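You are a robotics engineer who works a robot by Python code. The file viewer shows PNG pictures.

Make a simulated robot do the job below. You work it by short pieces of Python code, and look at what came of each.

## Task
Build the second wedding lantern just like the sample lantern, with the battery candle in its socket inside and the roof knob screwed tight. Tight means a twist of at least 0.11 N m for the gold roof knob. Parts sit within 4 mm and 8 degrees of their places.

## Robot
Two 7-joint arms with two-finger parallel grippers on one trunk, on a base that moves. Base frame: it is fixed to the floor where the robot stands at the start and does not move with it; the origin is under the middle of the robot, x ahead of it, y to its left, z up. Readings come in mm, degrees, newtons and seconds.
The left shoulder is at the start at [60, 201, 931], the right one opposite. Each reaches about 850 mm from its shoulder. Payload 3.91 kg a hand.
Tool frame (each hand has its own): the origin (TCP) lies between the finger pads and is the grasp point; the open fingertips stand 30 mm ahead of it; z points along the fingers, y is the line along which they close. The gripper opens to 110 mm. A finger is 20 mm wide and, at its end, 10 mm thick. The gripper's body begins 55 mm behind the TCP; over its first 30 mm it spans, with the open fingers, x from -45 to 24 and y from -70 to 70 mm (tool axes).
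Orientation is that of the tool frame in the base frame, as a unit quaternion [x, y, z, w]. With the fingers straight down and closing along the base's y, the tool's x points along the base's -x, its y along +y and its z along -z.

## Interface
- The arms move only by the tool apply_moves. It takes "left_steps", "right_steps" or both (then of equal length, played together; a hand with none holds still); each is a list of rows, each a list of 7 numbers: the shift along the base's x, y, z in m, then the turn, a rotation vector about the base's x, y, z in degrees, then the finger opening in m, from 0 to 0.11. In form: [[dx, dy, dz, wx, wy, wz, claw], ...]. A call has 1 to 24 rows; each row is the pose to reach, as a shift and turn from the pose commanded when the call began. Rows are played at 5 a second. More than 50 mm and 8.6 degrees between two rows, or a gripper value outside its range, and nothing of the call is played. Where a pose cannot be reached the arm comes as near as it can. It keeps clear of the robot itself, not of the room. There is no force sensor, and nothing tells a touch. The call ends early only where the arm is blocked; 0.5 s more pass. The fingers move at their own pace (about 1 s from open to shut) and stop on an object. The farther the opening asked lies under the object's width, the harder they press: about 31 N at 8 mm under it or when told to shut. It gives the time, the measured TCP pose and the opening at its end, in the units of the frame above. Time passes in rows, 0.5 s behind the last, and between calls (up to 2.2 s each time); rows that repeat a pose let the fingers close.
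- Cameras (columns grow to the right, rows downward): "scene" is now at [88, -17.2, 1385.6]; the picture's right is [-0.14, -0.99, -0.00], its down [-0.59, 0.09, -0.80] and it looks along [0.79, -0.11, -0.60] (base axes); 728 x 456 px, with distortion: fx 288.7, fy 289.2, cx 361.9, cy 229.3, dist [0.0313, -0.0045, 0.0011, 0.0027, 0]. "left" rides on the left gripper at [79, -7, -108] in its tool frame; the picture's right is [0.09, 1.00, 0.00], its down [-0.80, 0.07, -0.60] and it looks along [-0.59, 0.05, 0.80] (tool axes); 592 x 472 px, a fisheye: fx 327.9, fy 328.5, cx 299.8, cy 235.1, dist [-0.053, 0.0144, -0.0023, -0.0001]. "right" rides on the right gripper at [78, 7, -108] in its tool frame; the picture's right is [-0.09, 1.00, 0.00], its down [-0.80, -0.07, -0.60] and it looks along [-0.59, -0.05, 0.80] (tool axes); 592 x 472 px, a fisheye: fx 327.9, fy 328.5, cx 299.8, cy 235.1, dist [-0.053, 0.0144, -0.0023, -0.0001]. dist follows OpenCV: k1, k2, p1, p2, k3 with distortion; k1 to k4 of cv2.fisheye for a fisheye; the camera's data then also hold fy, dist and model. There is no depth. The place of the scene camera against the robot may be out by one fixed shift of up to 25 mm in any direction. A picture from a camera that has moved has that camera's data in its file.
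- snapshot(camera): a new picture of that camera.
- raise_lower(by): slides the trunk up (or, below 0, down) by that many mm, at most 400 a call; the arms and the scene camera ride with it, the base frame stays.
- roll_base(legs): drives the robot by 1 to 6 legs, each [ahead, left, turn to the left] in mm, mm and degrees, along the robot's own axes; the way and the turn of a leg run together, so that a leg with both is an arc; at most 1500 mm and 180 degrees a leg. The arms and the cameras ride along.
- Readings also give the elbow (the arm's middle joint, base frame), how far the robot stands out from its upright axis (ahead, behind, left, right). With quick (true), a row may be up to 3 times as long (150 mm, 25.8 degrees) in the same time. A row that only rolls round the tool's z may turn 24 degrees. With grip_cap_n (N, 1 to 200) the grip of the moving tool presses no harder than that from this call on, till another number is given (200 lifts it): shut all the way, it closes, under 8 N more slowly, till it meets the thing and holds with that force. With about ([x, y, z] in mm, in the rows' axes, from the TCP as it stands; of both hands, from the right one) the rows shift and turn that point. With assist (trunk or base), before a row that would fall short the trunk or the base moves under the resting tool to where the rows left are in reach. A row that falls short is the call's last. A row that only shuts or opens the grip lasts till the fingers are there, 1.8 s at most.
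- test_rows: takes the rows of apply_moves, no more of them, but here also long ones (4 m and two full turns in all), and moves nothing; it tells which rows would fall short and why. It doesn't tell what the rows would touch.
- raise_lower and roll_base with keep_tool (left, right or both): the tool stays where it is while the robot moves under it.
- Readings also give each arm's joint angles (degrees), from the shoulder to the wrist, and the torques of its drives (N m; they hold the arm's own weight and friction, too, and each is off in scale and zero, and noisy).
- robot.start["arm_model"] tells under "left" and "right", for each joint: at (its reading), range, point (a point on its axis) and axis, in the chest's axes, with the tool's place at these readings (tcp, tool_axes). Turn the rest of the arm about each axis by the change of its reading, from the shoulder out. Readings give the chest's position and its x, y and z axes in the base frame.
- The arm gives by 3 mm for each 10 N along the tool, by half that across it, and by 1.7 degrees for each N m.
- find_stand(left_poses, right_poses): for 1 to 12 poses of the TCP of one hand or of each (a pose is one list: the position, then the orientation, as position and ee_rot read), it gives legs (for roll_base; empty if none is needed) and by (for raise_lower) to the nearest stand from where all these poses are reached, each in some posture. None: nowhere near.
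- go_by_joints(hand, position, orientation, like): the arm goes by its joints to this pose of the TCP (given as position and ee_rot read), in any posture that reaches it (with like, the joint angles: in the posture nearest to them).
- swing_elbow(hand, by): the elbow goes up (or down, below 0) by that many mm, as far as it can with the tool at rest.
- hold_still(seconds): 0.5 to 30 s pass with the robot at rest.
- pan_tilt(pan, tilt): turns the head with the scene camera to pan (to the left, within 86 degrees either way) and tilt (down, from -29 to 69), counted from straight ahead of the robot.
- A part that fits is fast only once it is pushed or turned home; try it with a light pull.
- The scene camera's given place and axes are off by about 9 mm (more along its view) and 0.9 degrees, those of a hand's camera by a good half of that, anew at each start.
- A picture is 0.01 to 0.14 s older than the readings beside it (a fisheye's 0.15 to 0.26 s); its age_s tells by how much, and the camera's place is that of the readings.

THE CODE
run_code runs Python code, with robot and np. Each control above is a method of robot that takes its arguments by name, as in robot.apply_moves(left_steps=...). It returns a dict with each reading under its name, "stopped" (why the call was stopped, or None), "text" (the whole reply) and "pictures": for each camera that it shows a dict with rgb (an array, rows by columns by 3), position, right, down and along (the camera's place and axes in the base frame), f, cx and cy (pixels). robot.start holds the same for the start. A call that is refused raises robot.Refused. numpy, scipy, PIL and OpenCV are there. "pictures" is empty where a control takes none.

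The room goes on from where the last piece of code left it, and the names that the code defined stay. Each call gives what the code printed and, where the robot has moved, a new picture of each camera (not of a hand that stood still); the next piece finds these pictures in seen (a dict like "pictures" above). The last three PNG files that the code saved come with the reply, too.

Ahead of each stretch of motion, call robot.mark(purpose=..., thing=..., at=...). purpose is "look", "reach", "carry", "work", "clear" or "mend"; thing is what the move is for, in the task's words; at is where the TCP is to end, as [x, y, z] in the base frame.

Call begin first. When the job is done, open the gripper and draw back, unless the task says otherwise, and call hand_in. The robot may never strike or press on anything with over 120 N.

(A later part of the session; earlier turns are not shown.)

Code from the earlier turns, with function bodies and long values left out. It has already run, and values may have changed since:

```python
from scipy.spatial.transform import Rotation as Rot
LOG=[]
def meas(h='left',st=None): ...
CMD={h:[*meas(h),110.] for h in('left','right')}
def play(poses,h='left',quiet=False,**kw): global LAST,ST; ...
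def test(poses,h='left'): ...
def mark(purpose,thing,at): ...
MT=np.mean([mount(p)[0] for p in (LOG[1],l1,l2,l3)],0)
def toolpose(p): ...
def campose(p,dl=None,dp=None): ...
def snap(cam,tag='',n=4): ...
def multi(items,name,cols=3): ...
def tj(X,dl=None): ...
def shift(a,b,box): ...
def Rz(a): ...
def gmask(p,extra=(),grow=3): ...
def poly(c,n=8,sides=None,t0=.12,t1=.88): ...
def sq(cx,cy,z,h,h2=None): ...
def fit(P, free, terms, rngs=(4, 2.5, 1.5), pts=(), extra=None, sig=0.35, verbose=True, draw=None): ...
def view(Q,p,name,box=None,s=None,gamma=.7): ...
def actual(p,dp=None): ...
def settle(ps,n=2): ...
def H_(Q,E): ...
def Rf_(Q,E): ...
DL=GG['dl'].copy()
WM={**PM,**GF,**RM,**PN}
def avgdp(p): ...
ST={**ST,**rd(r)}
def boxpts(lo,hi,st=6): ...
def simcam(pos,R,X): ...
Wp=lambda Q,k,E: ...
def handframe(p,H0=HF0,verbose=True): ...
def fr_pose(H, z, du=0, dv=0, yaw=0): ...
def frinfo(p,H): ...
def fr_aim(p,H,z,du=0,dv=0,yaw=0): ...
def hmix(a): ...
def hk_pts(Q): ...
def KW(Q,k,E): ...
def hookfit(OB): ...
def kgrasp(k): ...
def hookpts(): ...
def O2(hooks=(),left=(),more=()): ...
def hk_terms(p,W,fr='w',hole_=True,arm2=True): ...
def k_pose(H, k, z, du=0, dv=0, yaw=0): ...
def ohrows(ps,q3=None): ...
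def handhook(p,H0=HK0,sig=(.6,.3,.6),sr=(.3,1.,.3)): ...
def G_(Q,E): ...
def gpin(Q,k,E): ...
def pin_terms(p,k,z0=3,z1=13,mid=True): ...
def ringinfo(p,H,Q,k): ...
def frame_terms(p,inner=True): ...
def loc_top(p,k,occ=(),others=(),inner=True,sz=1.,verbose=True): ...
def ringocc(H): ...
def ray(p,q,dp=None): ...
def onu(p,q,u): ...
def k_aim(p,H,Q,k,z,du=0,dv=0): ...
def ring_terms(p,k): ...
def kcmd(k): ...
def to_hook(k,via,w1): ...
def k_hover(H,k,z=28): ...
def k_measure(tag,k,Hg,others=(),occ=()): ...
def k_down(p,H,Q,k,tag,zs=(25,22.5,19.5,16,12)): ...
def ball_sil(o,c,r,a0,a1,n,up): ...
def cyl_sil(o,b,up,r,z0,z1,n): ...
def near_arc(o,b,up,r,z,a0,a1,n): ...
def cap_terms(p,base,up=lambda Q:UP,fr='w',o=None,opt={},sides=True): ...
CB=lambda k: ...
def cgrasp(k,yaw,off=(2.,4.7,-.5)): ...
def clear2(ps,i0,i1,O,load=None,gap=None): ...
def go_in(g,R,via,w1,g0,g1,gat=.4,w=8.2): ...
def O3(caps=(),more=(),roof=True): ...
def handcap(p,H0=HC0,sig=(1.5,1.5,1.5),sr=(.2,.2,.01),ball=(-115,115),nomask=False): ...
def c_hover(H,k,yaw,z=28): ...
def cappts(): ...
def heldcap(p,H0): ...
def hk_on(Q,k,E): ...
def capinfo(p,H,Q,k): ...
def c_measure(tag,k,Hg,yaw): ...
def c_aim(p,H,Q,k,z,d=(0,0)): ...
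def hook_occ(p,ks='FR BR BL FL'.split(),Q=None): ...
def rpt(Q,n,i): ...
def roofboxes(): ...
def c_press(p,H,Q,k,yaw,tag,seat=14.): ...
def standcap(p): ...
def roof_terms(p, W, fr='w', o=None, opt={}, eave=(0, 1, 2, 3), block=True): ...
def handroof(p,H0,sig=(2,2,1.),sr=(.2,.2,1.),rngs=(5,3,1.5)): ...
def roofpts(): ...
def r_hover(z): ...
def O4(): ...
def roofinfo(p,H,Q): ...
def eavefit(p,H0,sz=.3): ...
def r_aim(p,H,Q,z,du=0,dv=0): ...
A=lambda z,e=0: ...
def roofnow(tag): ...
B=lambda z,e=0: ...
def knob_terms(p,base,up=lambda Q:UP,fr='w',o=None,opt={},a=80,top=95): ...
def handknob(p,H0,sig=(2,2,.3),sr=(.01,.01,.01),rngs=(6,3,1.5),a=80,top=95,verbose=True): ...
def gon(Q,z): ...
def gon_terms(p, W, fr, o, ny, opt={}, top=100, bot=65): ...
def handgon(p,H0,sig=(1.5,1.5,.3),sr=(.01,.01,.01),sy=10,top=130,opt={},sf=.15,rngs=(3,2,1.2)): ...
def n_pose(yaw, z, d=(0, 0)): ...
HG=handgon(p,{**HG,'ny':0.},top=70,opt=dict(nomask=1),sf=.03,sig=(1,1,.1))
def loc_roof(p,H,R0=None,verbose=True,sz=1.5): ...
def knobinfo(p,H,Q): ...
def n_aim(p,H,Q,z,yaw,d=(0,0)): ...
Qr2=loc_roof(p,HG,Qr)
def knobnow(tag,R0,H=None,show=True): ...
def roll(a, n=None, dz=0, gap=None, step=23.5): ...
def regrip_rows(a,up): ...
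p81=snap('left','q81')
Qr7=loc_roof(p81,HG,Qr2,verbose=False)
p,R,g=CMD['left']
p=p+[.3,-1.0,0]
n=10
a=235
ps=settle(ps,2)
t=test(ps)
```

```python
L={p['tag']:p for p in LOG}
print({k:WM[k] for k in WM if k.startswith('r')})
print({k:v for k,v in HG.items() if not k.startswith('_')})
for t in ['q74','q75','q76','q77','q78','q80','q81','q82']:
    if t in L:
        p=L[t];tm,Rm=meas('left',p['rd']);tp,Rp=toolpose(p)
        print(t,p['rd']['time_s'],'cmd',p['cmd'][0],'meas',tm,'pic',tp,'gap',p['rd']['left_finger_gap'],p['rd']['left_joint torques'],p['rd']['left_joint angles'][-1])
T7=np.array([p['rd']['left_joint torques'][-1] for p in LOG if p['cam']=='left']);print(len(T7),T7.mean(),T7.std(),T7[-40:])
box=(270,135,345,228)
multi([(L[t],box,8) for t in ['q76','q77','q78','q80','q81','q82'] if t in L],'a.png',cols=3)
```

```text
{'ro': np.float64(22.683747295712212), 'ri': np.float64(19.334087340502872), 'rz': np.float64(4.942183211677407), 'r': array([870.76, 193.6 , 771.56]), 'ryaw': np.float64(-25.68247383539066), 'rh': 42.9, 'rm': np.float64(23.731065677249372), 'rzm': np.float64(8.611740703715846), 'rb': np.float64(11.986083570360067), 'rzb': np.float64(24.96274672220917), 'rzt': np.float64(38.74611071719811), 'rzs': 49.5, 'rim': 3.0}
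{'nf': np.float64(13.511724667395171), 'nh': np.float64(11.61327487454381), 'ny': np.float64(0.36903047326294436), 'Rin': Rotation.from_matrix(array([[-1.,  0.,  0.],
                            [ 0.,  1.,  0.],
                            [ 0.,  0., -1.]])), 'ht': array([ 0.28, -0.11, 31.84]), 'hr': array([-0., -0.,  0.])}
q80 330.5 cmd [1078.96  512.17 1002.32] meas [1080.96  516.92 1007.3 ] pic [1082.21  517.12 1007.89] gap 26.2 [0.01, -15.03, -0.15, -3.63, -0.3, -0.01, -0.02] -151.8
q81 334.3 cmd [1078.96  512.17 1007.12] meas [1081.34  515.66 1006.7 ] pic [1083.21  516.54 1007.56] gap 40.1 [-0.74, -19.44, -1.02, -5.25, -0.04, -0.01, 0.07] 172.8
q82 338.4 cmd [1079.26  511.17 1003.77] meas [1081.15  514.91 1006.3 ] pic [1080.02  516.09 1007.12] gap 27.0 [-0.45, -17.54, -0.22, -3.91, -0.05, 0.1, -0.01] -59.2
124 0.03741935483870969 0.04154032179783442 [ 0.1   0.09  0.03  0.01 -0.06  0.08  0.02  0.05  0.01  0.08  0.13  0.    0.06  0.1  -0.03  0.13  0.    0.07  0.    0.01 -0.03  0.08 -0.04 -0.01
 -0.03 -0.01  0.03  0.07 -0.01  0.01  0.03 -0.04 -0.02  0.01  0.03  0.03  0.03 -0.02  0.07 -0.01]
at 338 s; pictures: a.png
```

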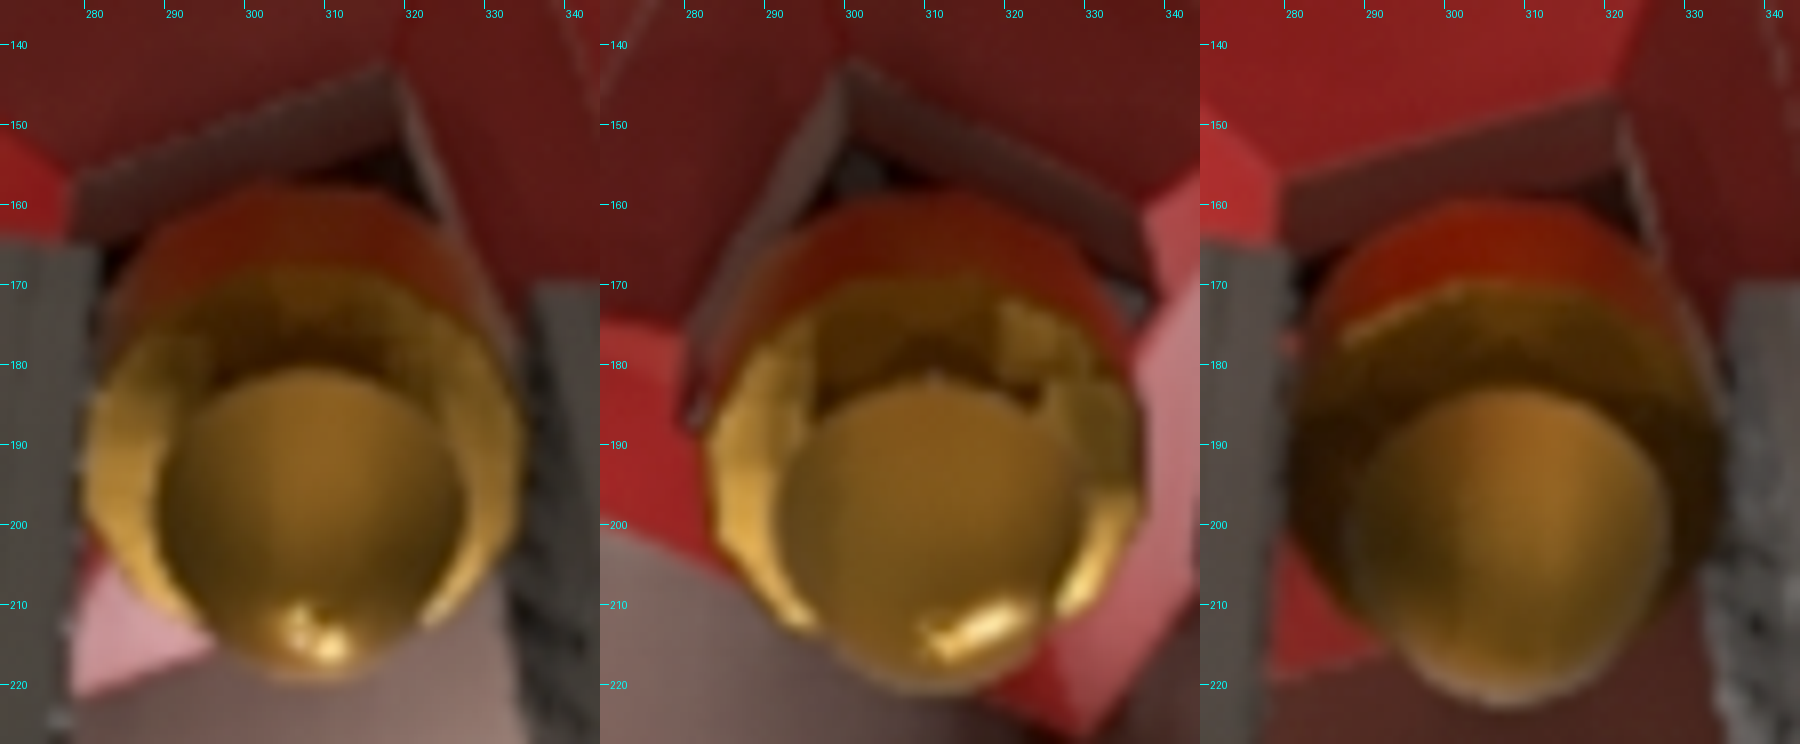

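```python
for t in ['alignKnob','onStud','screw1','q80','q81','q82']:
    p=L[t];tm,Rm=meas('left',p['rd']);tp,Rp=toolpose(p)
    print(t,p['rd']['time_s'],'cmd',p['cmd'][0],'meas',tm,'pic',tp,'gap',p['rd']['left_finger_gap'],p['rd']['left_joint torques'],p['rd']['left_joint angles'][-1])
box=(270,135,345,228)
multi([(L[t],box,8) for t in ['alignKnob','onStud','screw1','q80','q81','q82']],'a.png',cols=3)
```

```text
alignKnob 325.4 cmd [1078.31  511.39 1015.48] meas [1081.08  516.2  1016.2 ] pic [1082.53  515.89 1016.99] gap 26.2 [-0.81, -20.28, -1.07, -4.8, -0.05, -0.08, -0.02] 153.6
onStud 326.5 cmd [1078.81  512.07 1007.02] meas [1081.07  515.53 1008.6 ] pic [1082.39  515.92 1008.83] gap 26.2 [-0.92, -18.45, -1.23, -4.28, 0.02, -0.06, 0.01] 152.3
screw1 328.2 cmd [1078.96  512.17 1004.32] meas [1081.48  516.06 1009.2 ] pic [1081.45  515.25 1009.75] gap 26.2 [-0.76, -15.62, -0.35, -3.54, -0.11, 0.47, 0.03] 54.3
q80 330.5 cmd [1078.96  512.17 1002.32] meas [1080.96  516.92 1007.3 ] pic [1082.21  517.12 1007.89] gap 26.2 [0.01, -15.03, -0.15, -3.63, -0.3, -0.01, -0.02] -151.8
q81 334.3 cmd [1078.96  512.17 1007.12] meas [1081.34  515.66 1006.7 ] pic [1083.21  516.54 1007.56] gap 40.1 [-0.74, -19.44, -1.02, -5.25, -0.04, -0.01, 0.07] 172.8
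q82 338.4 cmd [1079.26  511.17 1003.77] meas [1081.15  514.91 1006.3 ] pic [1080.02  516.09 1007.12] gap 27.0 [-0.45, -17.54, -0.22, -3.91, -0.05, 0.1, -0.01] -59.2
at 338 s; pictures: a.png
```

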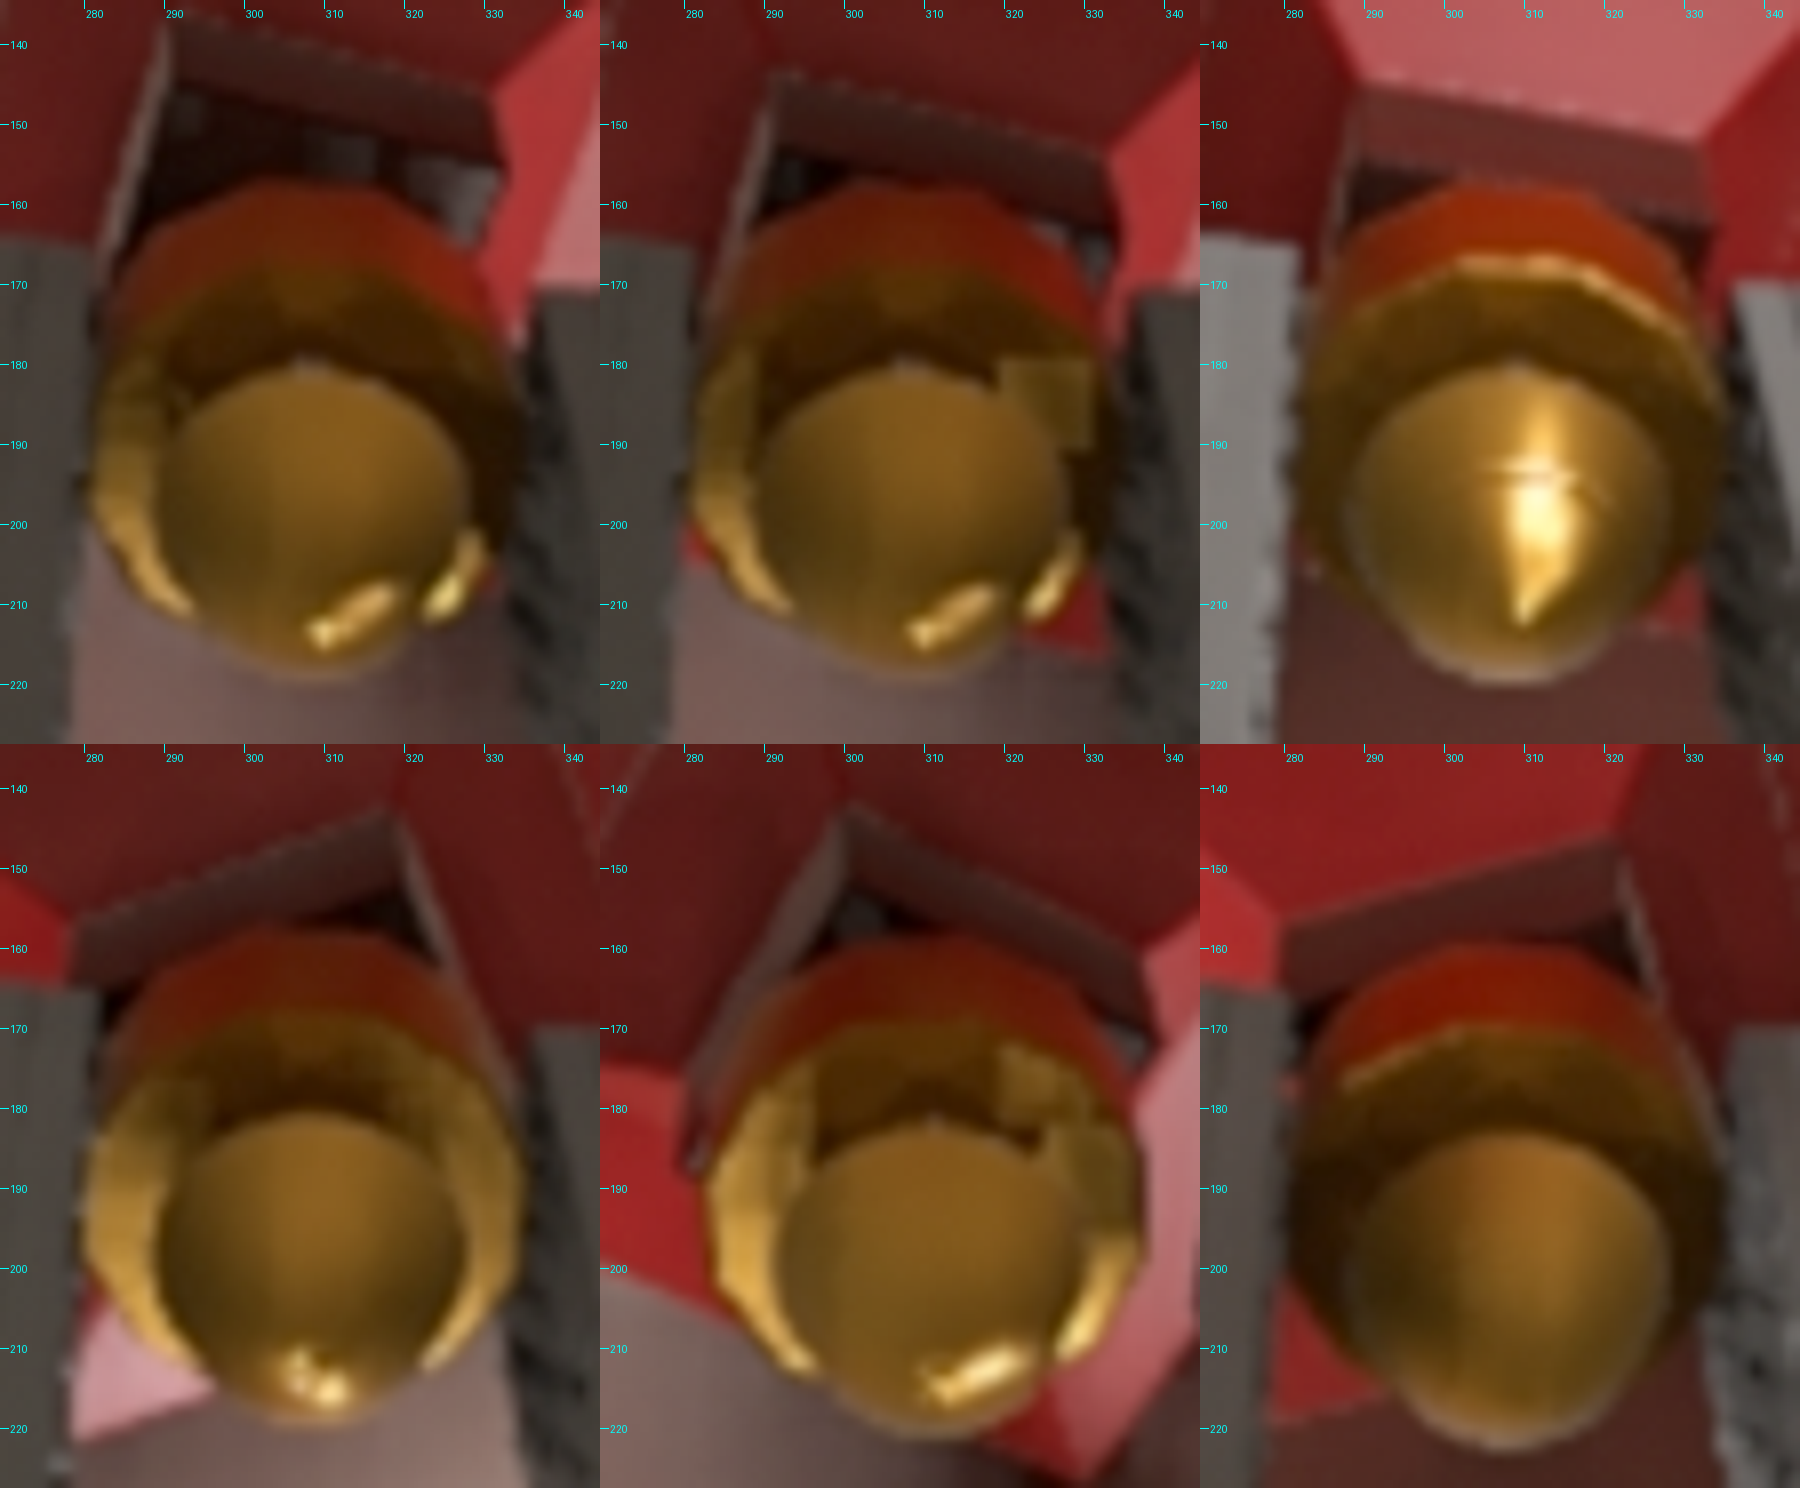

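```python
def ballsil(c,r,n=28,a0=0,a1=360):
    o=MT+DL[:3];d=c-o;D=np.linalg.norm(d);d=d/D;e1=np.cross(d,[0,1,0]);e1/=np.linalg.norm(e1);e2=np.cross(d,e1)
    a=np.radians(np.linspace(a0,a1,n,endpoint=False));rr=r*np.sqrt(1-(r/D)**2);cc=c-d*r*r/D
    f=lambda a:cc+rr*(np.cos(a)[:,None]*e1+np.sin(a)[:,None]*e2)
    return np.array([f(a),f(a+.02)])
def knobfit(p,H0,free,top=130):
    H={k:H0[k] for k in('nf','nh','ny','Rin','ht','hr','bz','br')}
    o=H['Rin'].inv().apply(MT+DL[:3]-H['ht']);p['occ']=[];p['msk']=gmask(p,grow=0)
    T=gon_terms(p,H_,'t',o,H['ny'],{},top)+[(p,lambda Q:ballsil(H_(Q,np.array([0,0,Q['bz']])),Q['br']),'t')]
    return fit(H,free,T,rngs=(3,2,1.2),verbose=False)
H0={**HG,'bz':20.,'br':7.5}
print(tj(ballsil(H_(H0,np.array([0,0,20.])),7.5))[0][::7])
KF={}
for t in ['alignKnob','onStud','screw1','q80']:
    K=knobfit(L[t],H0,dict(bz=3,br=1));print(t,K['bz'],K['br']);KF[t]=K
view(KF['q80'],L['q80'],'a.png',box=(270,135,345,228),s=10)
```

```text
[[306.76 217.85]
 [291.76 200.56]
 [309.06 185.58]
 [324.06 202.9 ]]
alignKnob 17.505706296984904 8.869436576091736
onStud 17.540675568681642 8.877213872289676
screw1 23.838339352606262 6.663986447680486
q80 17.885781643799902 8.866591531252128
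at 338 s; pictures: a.png
```

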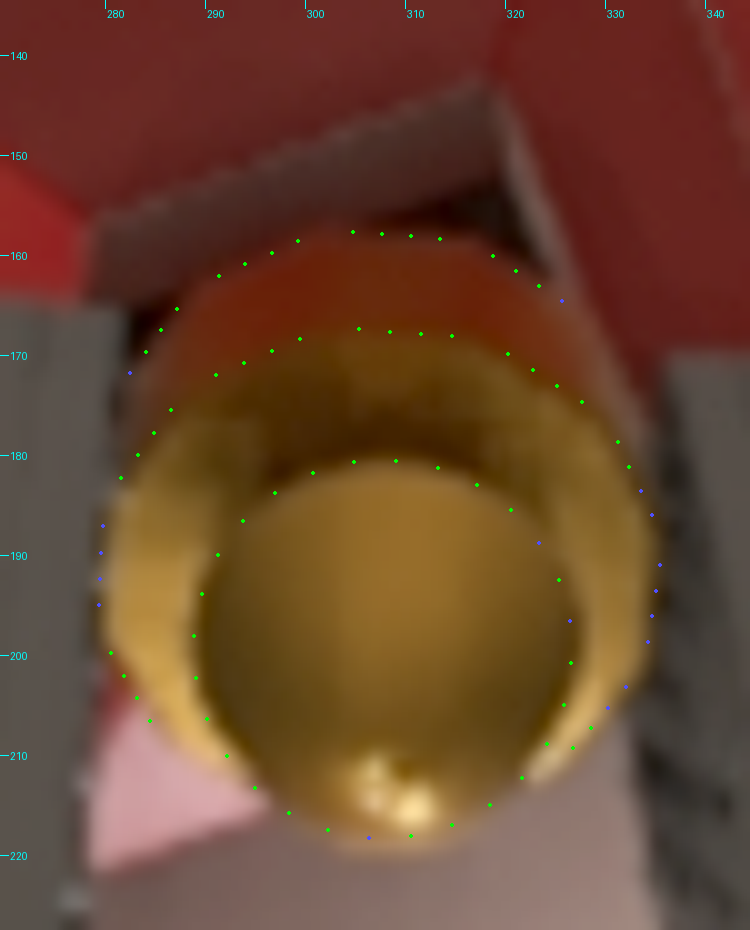

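```python
print({k:(np.round(WM[k],2) if not isinstance(WM[k],Rot) else '') for k in WM if not k.startswith('_')})
RF={}
for t in ['alignKnob','onStud','screw1','q80','q81','q82']:
    p=L[t];p['dp']=avgdp(p)
    Q=loc_roof(p,HG,Qr2,verbose=False,sz=5);Q=loc_roof(p,HG,Q,verbose=False,sz=5);RF[t]=Q
    print(t,Q['r'],round(Q['ryaw'],1),end=' ');knobinfo(p,HG,Q)
H0={**HG,'bz':17.6,'br':8.87}
for t in ['alignKnob','onStud','screw1','q80','q81','q82']:
    K=knobfit(L[t],{**H0,'ht':HG['ht']+([0,1.3,0] if t=='q81' else [-.5,0,-.5] if t=='q82' else 0)},dict(ht=[2,2,3],ny=10));KF[t]=K;print(t,K['ht'],K['ny'])
view(KF['q82'],L['q82'],'a.png',box=(270,135,345,228),s=10);view(KF['q81'],L['q81'],'b.png',box=(270,135,345,228),s=10)
```

```text
{'b': array([1084.6 ,  516.54,  791.99]), 'byaw': np.float64(-0.89), 'hp': np.float64(54.99), 'hh': np.float64(8.29), 'hb': np.float64(71.66), 'ro': np.float64(22.68), 'ri': np.float64(19.33), 'rz': np.float64(4.94), 'pz': np.float64(915.16), 'pw': np.float64(7.69), 'pinw': np.float64(3.4), 'P0': array([1116.82,  269.15,   -0.45,    0.11,   -0.22]), 'P1': array([1115.63,  213.94,   -0.65,   -0.34,   -0.38]), 'P2': array([1114.62,  159.23,    0.74,    0.02,    0.07]), 'P3': array([1114.1 ,  104.2 ,   -1.83,   -0.1 ,   -0.07]), 'hq': np.float64(75.0), 'zp': np.float64(-20.0), 'f': array([819.18, -61.72, 770.91]), 'fyaw': np.float64(0.34), 'fo': np.float64(77.97), 'fi': np.float64(34.95), 'ft': np.float64(6.37), 'fp': np.float64(55.02), 'fh': np.float64(4.3), 'r': array([870.76, 193.6 , 771.56]), 'ryaw': np.float64(-25.68), 'rh': np.float64(42.9), 'pt': np.float64(1.78), 'pwid': np.float64(50.04), 'ph': np.float64(129.0), 'ptop': np.float64(893.5), 'W1': array([1054.87,    8.14,   -0.84,    1.02]), 'W2': array([1053.  , -107.58,   -0.8 ,    0.6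 ]), 'R1': array([1115.63,    8.81,   -0.66,    0.58]), 'R2': array([1112.59, -108.96,   -0.73,    0.82]), 'H0': array([1116.34,  268.74]), 'Hd': array([ -1.21, -55.02]), 'Hz': np.float64(782.85), 'hi': np.float64(8.77), 'zs': np.float64(131.0), 'spw': np.float64(7.85), 'TFR': array([-0.23, -0.86]), 'TBR': array([ 1.32, -1.74]), 'TBL': array([ 0.58, -0.86]), 'TFL': array([-0.32, -2.08]), 'ka': np.float64(7.83), 'kh': np.float64(11.8), 'kt': np.float64(2.6), 'kp': array([ 11.38,   0.46,  30.16,  10.86,  33.18,   0.78,  51.38,   7.59,  59.43,  27.45,  47.63,  -7.4 , -19.16]), 'kz': np.float64(816.54), 'K1': array([944.72, 102.68, -46.11]), 'K2': array([943.56,  31.31, -46.18]), 'K3': array([942.25, -40.19, -45.72]), 'K4': array([ 941.2, -112.3,  -45.7]), 'kb': np.float64(4.2), 'g': array([1083.5,  516.2,  930. ]), 'gyaw': np.float64(-0.8), 'NFR': array([-0.3,  0.2]), 'NBR': array([ 0.4, -0.2]), 'NBL': array([0.1, 0.2]), 'NFL': array([0.1, 0.4]), 'crc': np.float64(8.63), 'crb': np.float64(9.73), 'chb': np.float64(14.29), 'cz': np.float64(763.5), 'C1': array([1002.87,  138.82]), 'C2': array([1070.52,  100.61]), 'C3': array([902.67, 279.94]), 'C4': array([832.38, 280.14]), 'rm': np.float64(23.73), 'rzm': np.float64(8.61), 'rb': np.float64(11.99), 'rzb': np.float64(24.96), 'rzt': np.float64(38.75), 'rzs': np.float64(49.5), 'rim': np.float64(3.0), 'nr': np.float64(13.2), 'nh': np.float64(12.1), 'N': array([871.42, 106.76])}
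alignKnob [1082.41  516.79  932.55] -0.8 knob-block [-0.5  -0.56 13.46] lean [ 0.27 -0.05] act-cmd [3.5  4.66 1.11]
onStud [1081.22  515.73  932.27] -0.8 knob-block [0.94 0.38 5.86] lean [-0.31 -0.41] act-cmd [2.92 3.66 1.7 ]
screw1 [1081.69  515.82  933.99] -6.3 knob-block [ 0.21 -0.56  4.91] lean [-0.57  0.21] act-cmd [2.51 3.48 5.16]
q80 [1081.77  517.03  932.46] -3.8 knob-block [-0.11  0.45  4.55] lean [-0.06 -0.29] act-cmd [2.63 4.85 5.28]
q81 [1082.12  514.58  931.74] 6.4 knob-block [0.31 1.74 4.8 ] lean [0.06 0.03] act-cmd [3.32 3.93 0.01]
q82 [1082.09  515.12  933.13] -3.5 knob-block [-1.76  0.3   3.  ] lean [-0.09  0.18] act-cmd [1.32 4.33 2.94]
alignKnob [ 0.21  0.04 32.22] 0.06756597649817733
onStud [-0.    0.16 32.66] 1.380334195321577
screw1 [ 2.7  -0.36 26.97] -8.60394629480646
q80 [ 0.24  0.04 31.76] 0.7068373772825094
q81 [-0.66  1.65 32.84] 8.392963250532521
q82 [ 1.84 -0.43 25.92] 0.11116239287517983
at 338 s; pictures: a.png, b.png
```

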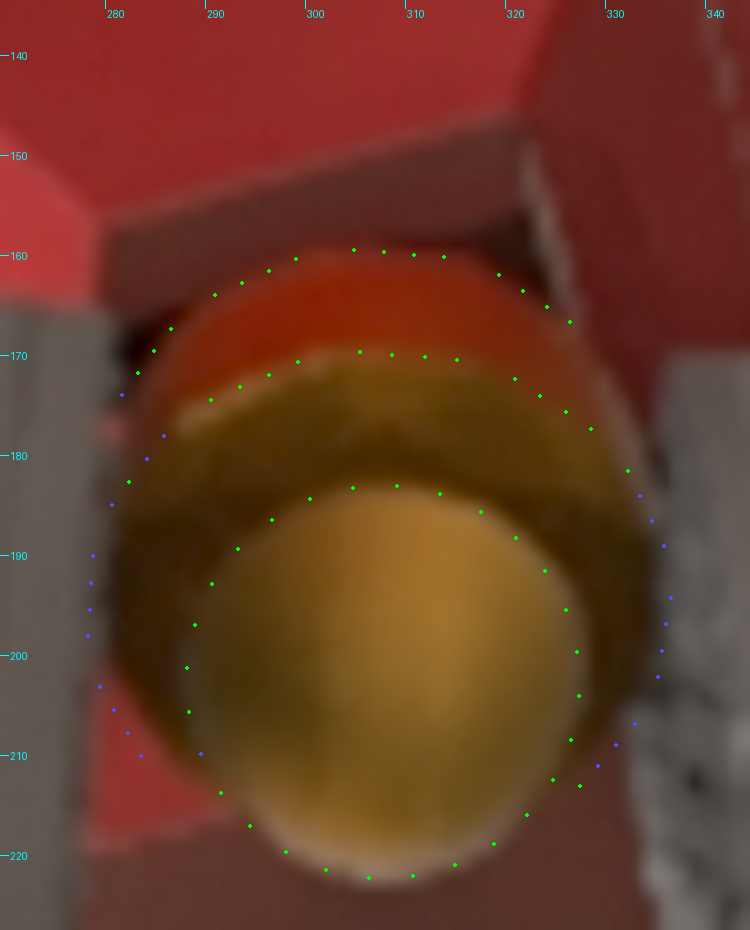

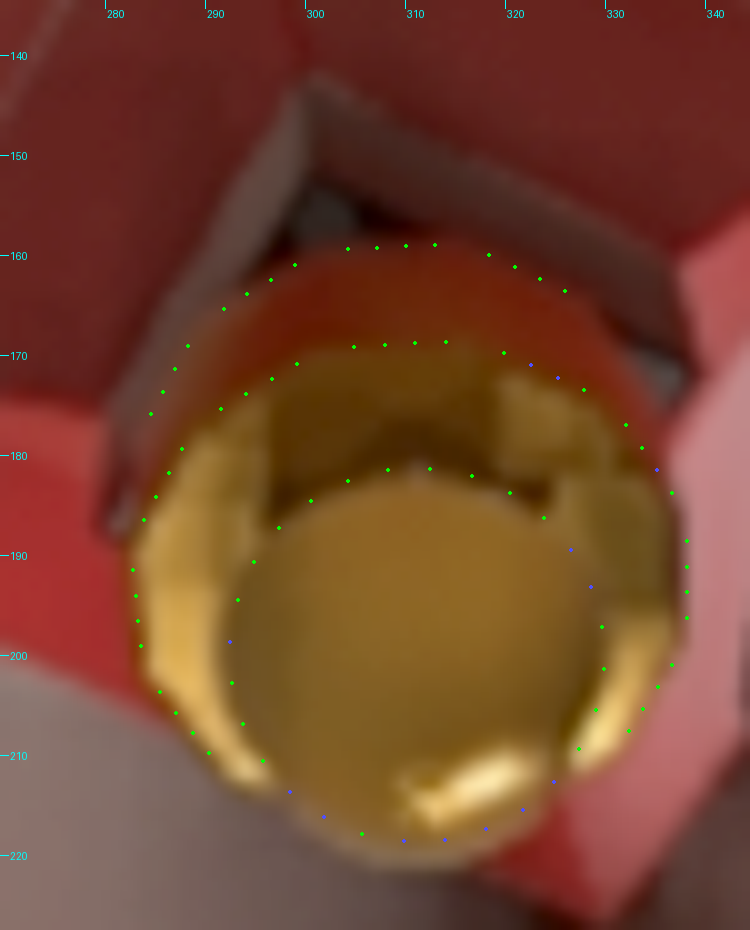

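```python
ps=roll(95,n=4+1,dz=-.3)
mark('work','gold roof knob',ps[-1][0]+[2.5,4.7,2.5])
r=play(ps)
ps=regrip_rows(330,2.4)
mark('reach','gold roof knob',ps[-1][0]+[2.5,4.7,0])
r=play(settle(ps,1))
print(ST["left joints allow a turn about the tool's z of"])
p83=snap('left','q83');p83['dp']=avgdp(p83);L['q83']=p83
Q=loc_roof(p83,HG,RF['q81'],verbose=False,sz=5);Q=loc_roof(p83,HG,Q,verbose=False,sz=5);RF['q83']=Q;knobinfo(p83,HG,Q);print(Q['r'],Q['ryaw'])
box=(265,130,350,228)
multi([(L[t],box,10) for t in ['q81','q83']],'a.png',cols=2)
```

```text
t=339.9 tcp [1081.38  515.57 1006.4 ] ypr [-120.53   -0.22    0.07] gap 27.0 | meas-cmd [2.12 4.4  2.93] [ 0.27 -0.08 -0.06]
   q [85.0, 41.8, -5.8, 24.4, 3.5, 93.7, -152.3] tq [-0.56, -17.28, 0.19, -4.06, -0.16, -0.04, 0.02] elbow [ 816.64  349.85 1188.8 ] chest z 1030.9 stopped None
t=343.9 tcp [1082.02  516.32 1007.4 ] ypr [-149.8     0.11   -0.  ] gap 40.0 | meas-cmd [2.76 5.15 1.53] [0.06 0.19 0.67]
   q [78.0, 44.0, -36.3, 23.6, 28.2, 95.9, 173.2] tq [-0.1, -20.59, -1.23, -4.73, 0.03, 0.05, 0.01] elbow [ 831.99  329.04 1180.7 ] chest z 1030.9 stopped None
[350.0, 0.0]
knob-block [0.87 0.46 3.75] lean [0.13 0.01] act-cmd [3.75 4.91 1.87]
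[1082.26  515.85  933.4 ] 2.113911179038504
at 344 s; pictures: scene, left, a.png
```

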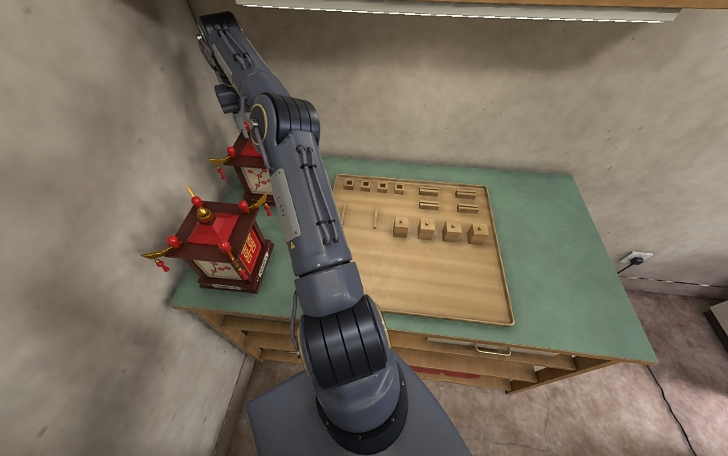

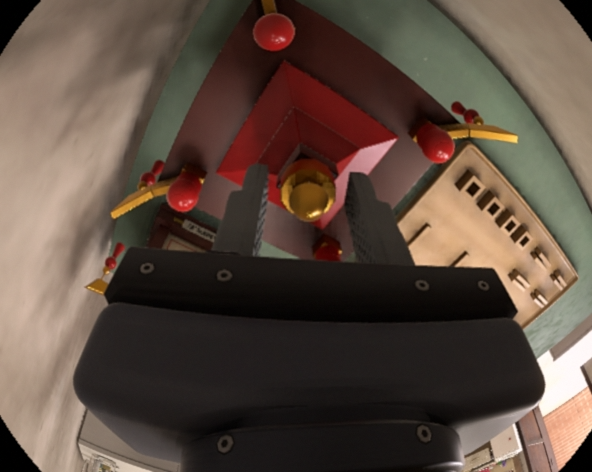

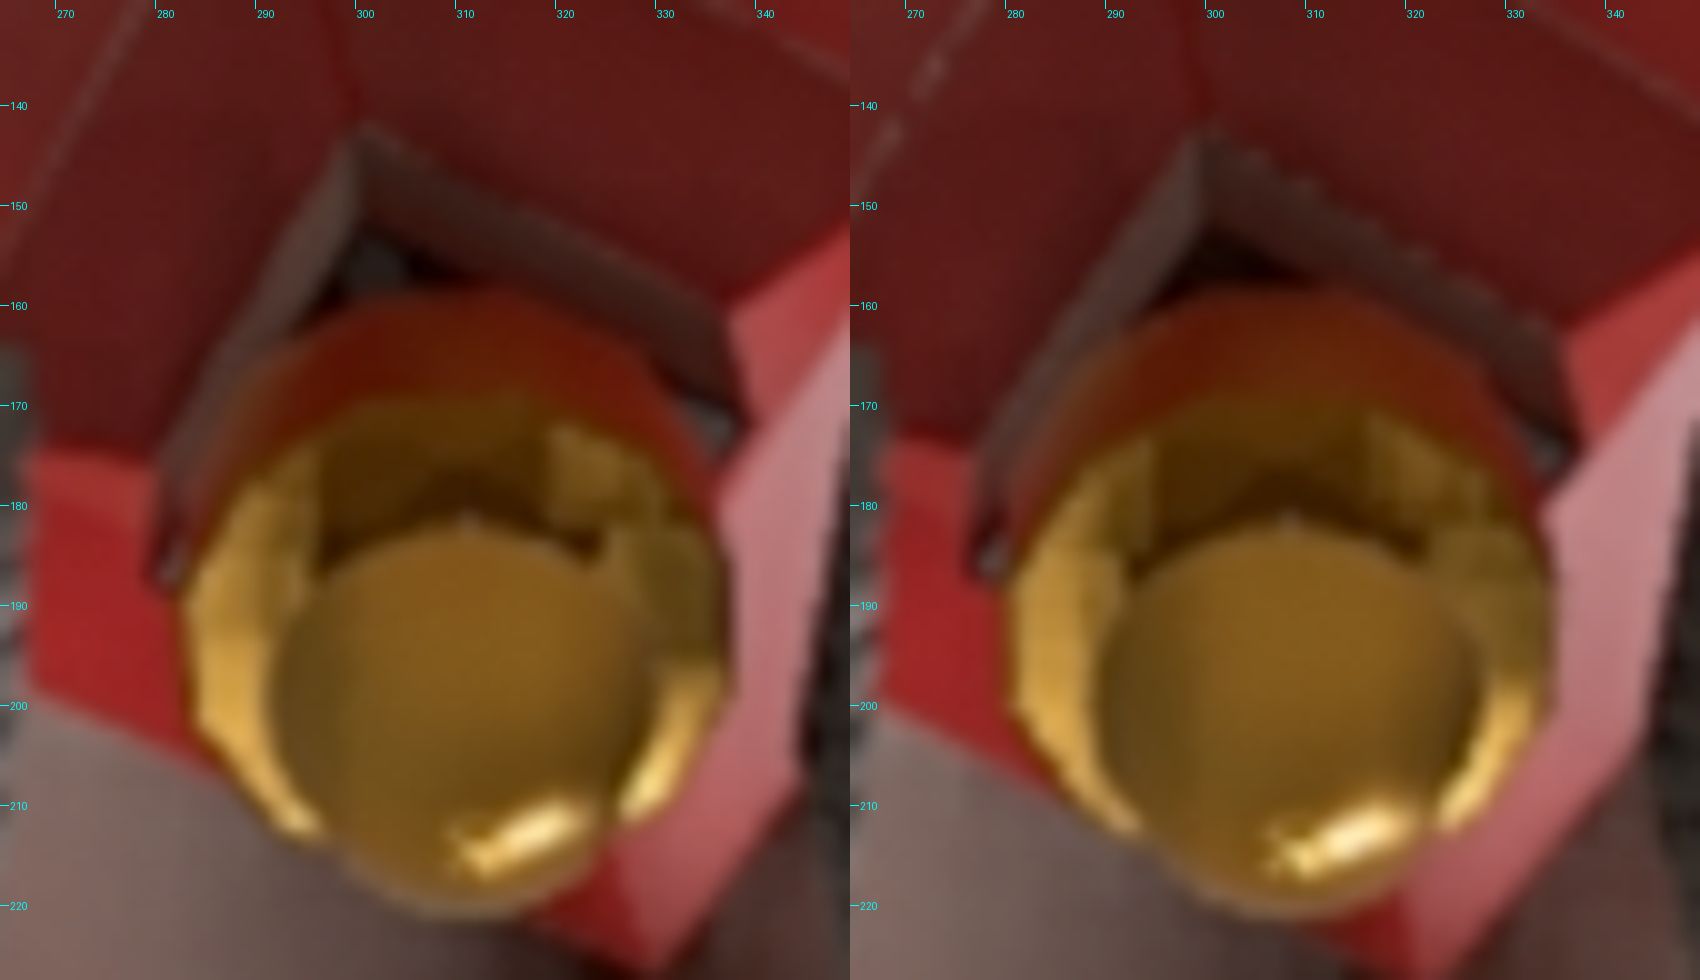

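```python
print(shift(L['q81'],L['q83'],(286,166,332,220)))
def blockfit(p,Q0,show=None):
    # block's own edges
    p['occ']=[tj(H_(HG,boxpts((-15,-15,0),(15,15,12),5)))[:0]] if False else []
    K=KF[p['tag']];kk=tj(H_(K,np.array([(14.6*np.cos(a),14.6*np.sin(a),z) for a in np.linspace(0,6.28,24) for z in(0,12)])))
    p['occ']=[kk];p['msk']=gmask(p,grow=0)
    o=Rz(-Q0['ryaw']).apply(campose(p,None,p['dp'])[0]-Q0['r']);T=[]
    for s,d in enumerate((-o[1],o[0],o[1],-o[0])):
        T.append((p,lambda Q,s=s,z=(-3 if d>43 else 0):Rf_(Q,poly(sq(0,0,z,Q['rh']),20,[s],.04,.96)),'w'))
        if d>14:
            T.append((p,lambda Q,s=s:Rf_(Q,poly(sq(0,0,Q['rzb'],Q['rb']),12,[s],.1,.9)),'w',dict(rng=1.5,thr=2.5)))
            T.append((p,lambda Q,s=s:Rf_(Q,poly(sq(0,0,Q['rzt'],Q['rb']),16,[s],.06,.94)),'w',dict(rng=1.5,thr=2.5)))
    Q=fit({**WM,'r':Q0['r'],'ryaw':Q0['ryaw']},{'r':[2,2,3],'ryaw':1.5},T,rngs=(2,1.2),verbose=False)
    if show:view(Q,p,show,box=(265,130,350,228),s=10)
    return Q
def knobray(p,H0):
    H={k:H0[k] for k in('nf','nh','ny','Rin','ht','hr')}
    o=H['Rin'].inv().apply(MT+DL[:3]-H['ht']);p['occ']=[];p['msk']=gmask(p,grow=0)
    return fit(H,dict(ht=[2,2,.01],ny=10),gon_terms(p,H_,'t',o,H['ny'],{},100),rngs=(3,2,1.2),verbose=False)
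def coax(p,Q,K):
    t,R=actual(p);o=campose(p,None,p['dp'])[0];c=t+R.apply(K['ht']+[0,0,-6.]);d=c-o
    h=d[:2];s=(Q['r'][:2]-o[:2])@h/(h@h);X=o+d*s
    return X[2]-6-Q['r'][2]-WM['rzt'],np.cross(h/np.linalg.norm(h),X[:2]-Q['r'][:2])
for t in ['onStud','screw1','q80','q81','q82','q83']:
    p=L[t];K=knobray(p,{**HG,'ht':HG['ht']+([-.3,1.5,0] if t=='q81' else [-1,0,0] if t=='q82' else 0)});KF[t]=K
    Q=blockfit(p,RF[t],{'q81':'a.png','q83':'b.png'}.get(t))
    print(t,K['ht'],round(K['ny'],1),'gap,lat',np.round(coax(p,Q,K),2),np.round(coax(p,RF[t],K),2),end=' ');knobinfo(p,HG,Q)
```

```text
[-2.81  0.16]
onStud [ 0.29 -0.09 31.84] 2.4 gap,lat [4.04 0.01] [ 4.03 -0.02] knob-block [0.95 0.35 5.88] lean [-0.31 -0.41] act-cmd [2.92 3.66 1.7 ]
screw1 [ 0.18 -0.74 31.84] 1.3 gap,lat [ 3.92 -0.74] [ 3.91 -0.72] knob-block [ 0.23 -0.55  4.9 ] lean [-0.57  0.21] act-cmd [2.51 3.48 5.16]
q80 [ 0.14 -0.2  31.84] 1.6 gap,lat [ 4.48 -0.35] [ 4.13 -0.38] knob-block [-0.13  0.34  4.71] lean [-0.06 -0.29] act-cmd [2.63 4.85 5.28]
q81 [-0.12  1.67 31.84] 11.1 gap,lat [3.71 0.52] [3.58 0.55] knob-block [0.26 1.74 4.87] lean [0.06 0.03] act-cmd [3.32 3.93 0.01]
q82 [-0.71 -0.07 31.84] -0.3 gap,lat [ 1.91 -0.23] [ 1.55 -0.32] knob-block [-1.68  0.37  3.25] lean [-0.09  0.18] act-cmd [1.32 4.33 2.94]
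q83 [-0.25  0.36 31.84] 8.4 gap,lat [3.21 0.44] [3.04 0.58] knob-block [0.61 0.44 3.52] lean [0.13 0.01] act-cmd [3.75 4.91 1.87]
at 344 s; pictures: a.png, b.png
```

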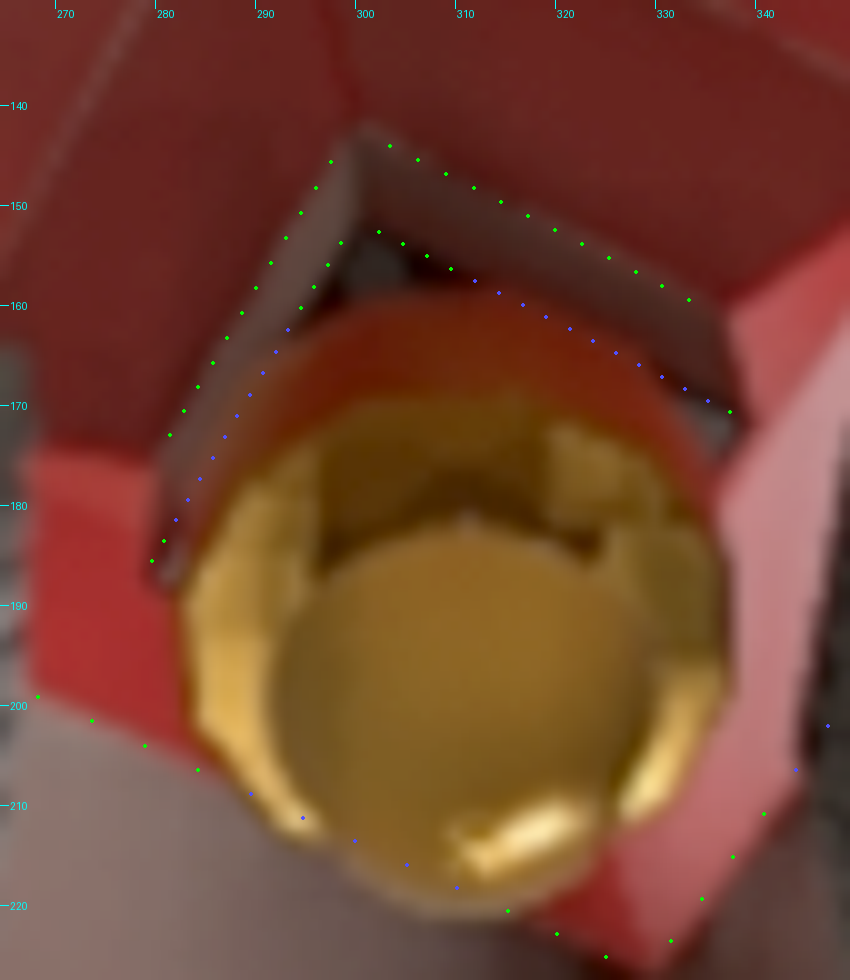

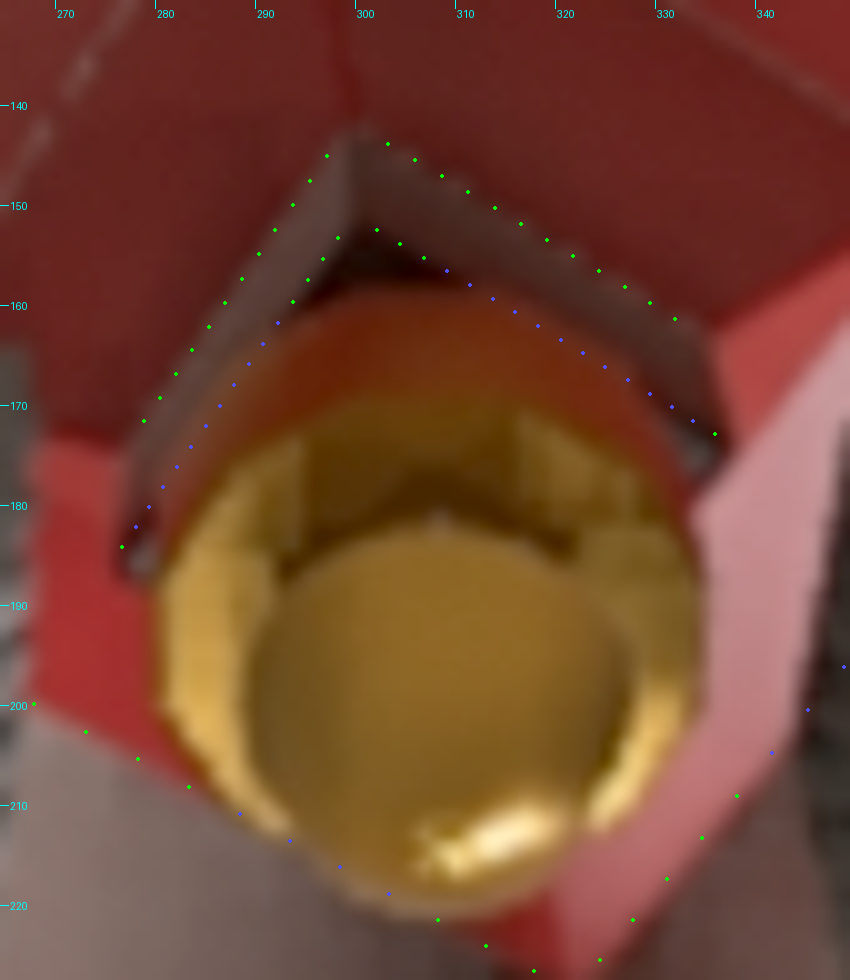

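```python
p,R,g=CMD['left']
ps=[(p,R,0.),(p+[0,0,3.2],R,0.),(p+[0,0,3.2],R,0.)]
mark('work','gold roof knob',ps[-1][0]+[2.5,4.7,0])
r=play(ps,grip_cap_n=10)
p84=snap('left','q84');p84['dp']=avgdp(p84);L['q84']=p84
Q=loc_roof(p84,HG,{**RF['q83'],'ryaw':-.8},verbose=False,sz=5);Q=loc_roof(p84,HG,Q,verbose=False,sz=5);RF['q84']=Q;knobinfo(p84,HG,Q);print(Q['r'],Q['ryaw'])
KF['q84']=K=knobray(p84,HG);print(K['ht'],K['ny'],coax(p84,Q,K))
box=(205,45,410,240)
multi([(L[t],box,4.8) for t in ['q83','q84']],'a.png',cols=2)
```

```text
t=345.9 tcp [1081.28  515.08 1009.  ] ypr [-150.03   -0.      0.  ] gap 26.6 | meas-cmd [ 2.03  3.91 -0.07] [0.12 0.09 0.44]
   q [77.9, 43.7, -36.3, 23.5, 28.1, 96.0, 173.1] tq [-0.66, -20.62, -0.56, -4.99, 0.0, 0.03, 0.03] elbow [ 834.89  328.53 1181.6 ] chest z 1030.9 stopped None
knob-block [1.4  0.89 3.56] lean [ 0.01 -0.11] act-cmd [3.05 4.8  0.52]
[1081.09  515.38  935.45] -1.2185809553364901
[-0.99  0.27 31.84] 0.9996700961104601 (np.float64(2.962851428101331), array(0.38))
at 346 s; pictures: scene, left, a.png
```

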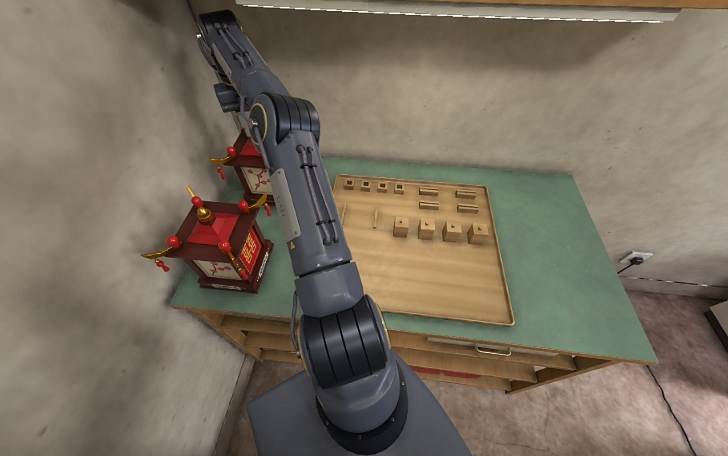

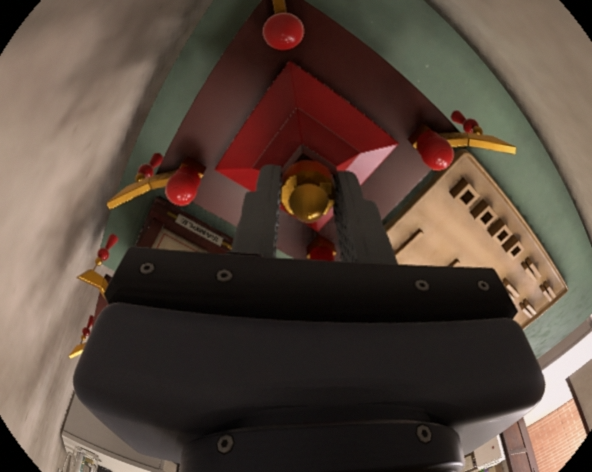

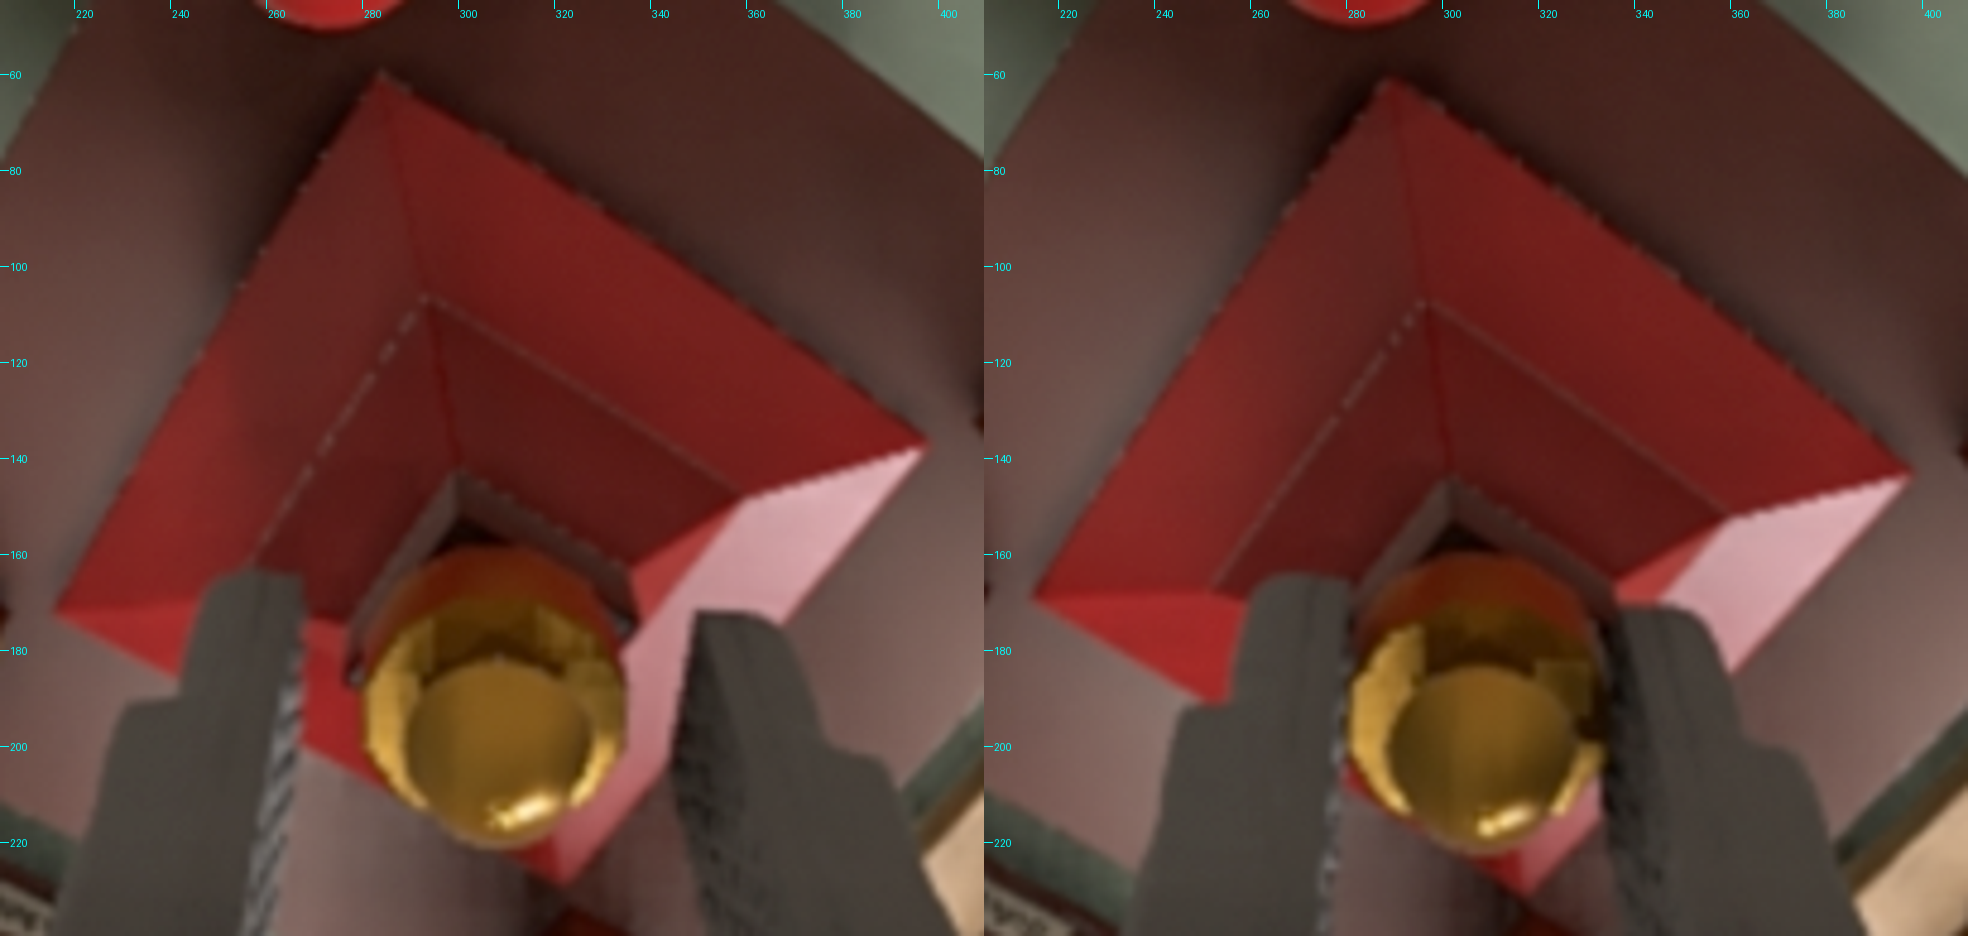

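```python
def stroke(a,z0,z1,pre=True):
    p,R,g=CMD['left'];n=int(np.ceil(a/23.6));ps=[]
    if pre: ps.append((np.r_[p[:2],z0],R,0.))
    ps+=[(np.r_[p[:2],z0+(z1-z0)*(i+1)/n],R*Rot.from_euler('z',a*(i+1)/n,degrees=True),0.) for i in range(n)]
    return ps
def look(tag,yawlag=0,box=(265,130,350,228)):
    p=snap('left',tag);p['dp']=avgdp(p);L[tag]=p
    Q=loc_roof(p,HG,{'r':np.array([1082,515.8,932.8]),'ryaw':-.8+yawlag},verbose=False,sz=5);Q=loc_roof(p,HG,Q,verbose=False,sz=5)
    KF[tag]=K=knobray(p,{**HG,'ht':HG['ht']+[-.5,0,0]});RF[tag]=Q=blockfit(p,Q)
    print(tag,'roof',Q['r'],round(Q['ryaw'],1),'knob',K['ht'],round(K['ny'],1),'gap,lat',np.round(coax(p,Q,K),2));knobinfo(p,HG,Q)
    return p
ps=settle(stroke(330,1003.6,1002.8),1)
mark('work','gold roof knob',ps[-1][0]+[2.5,4.7,2.5])
r=play(ps)
p85=look('q85',-3)
multi([(L[t],(265,130,350,228),10) for t in ['q80','q85']],'a.png',cols=2)
```

```text
t=349.4 tcp [1081.86  514.8  1005.3 ] ypr [-119.84   -0.14   -0.08] gap 26.6 | meas-cmd [2.6  3.63 2.5 ] [0.28 0.08 0.63]
   q [85.3, 41.7, -3.8, 24.6, 1.7, 93.6, -151.3] tq [-0.53, -18.54, 0.25, -4.05, -0.17, -0.05, 0.05] elbow [ 815.59  351.35 1190.8 ] chest z 1030.9 stopped None
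q85 roof [1081.76  514.4   932.37] -2.9 knob [-1.19  0.06 31.84] 1.6 gap,lat [ 2.21 -0.11]
knob-block [0.54 1.55 2.49] lean [-0.05 -0.16] act-cmd [2.97 4.4  2.64]
at 349 s; pictures: scene, left, a.png
```

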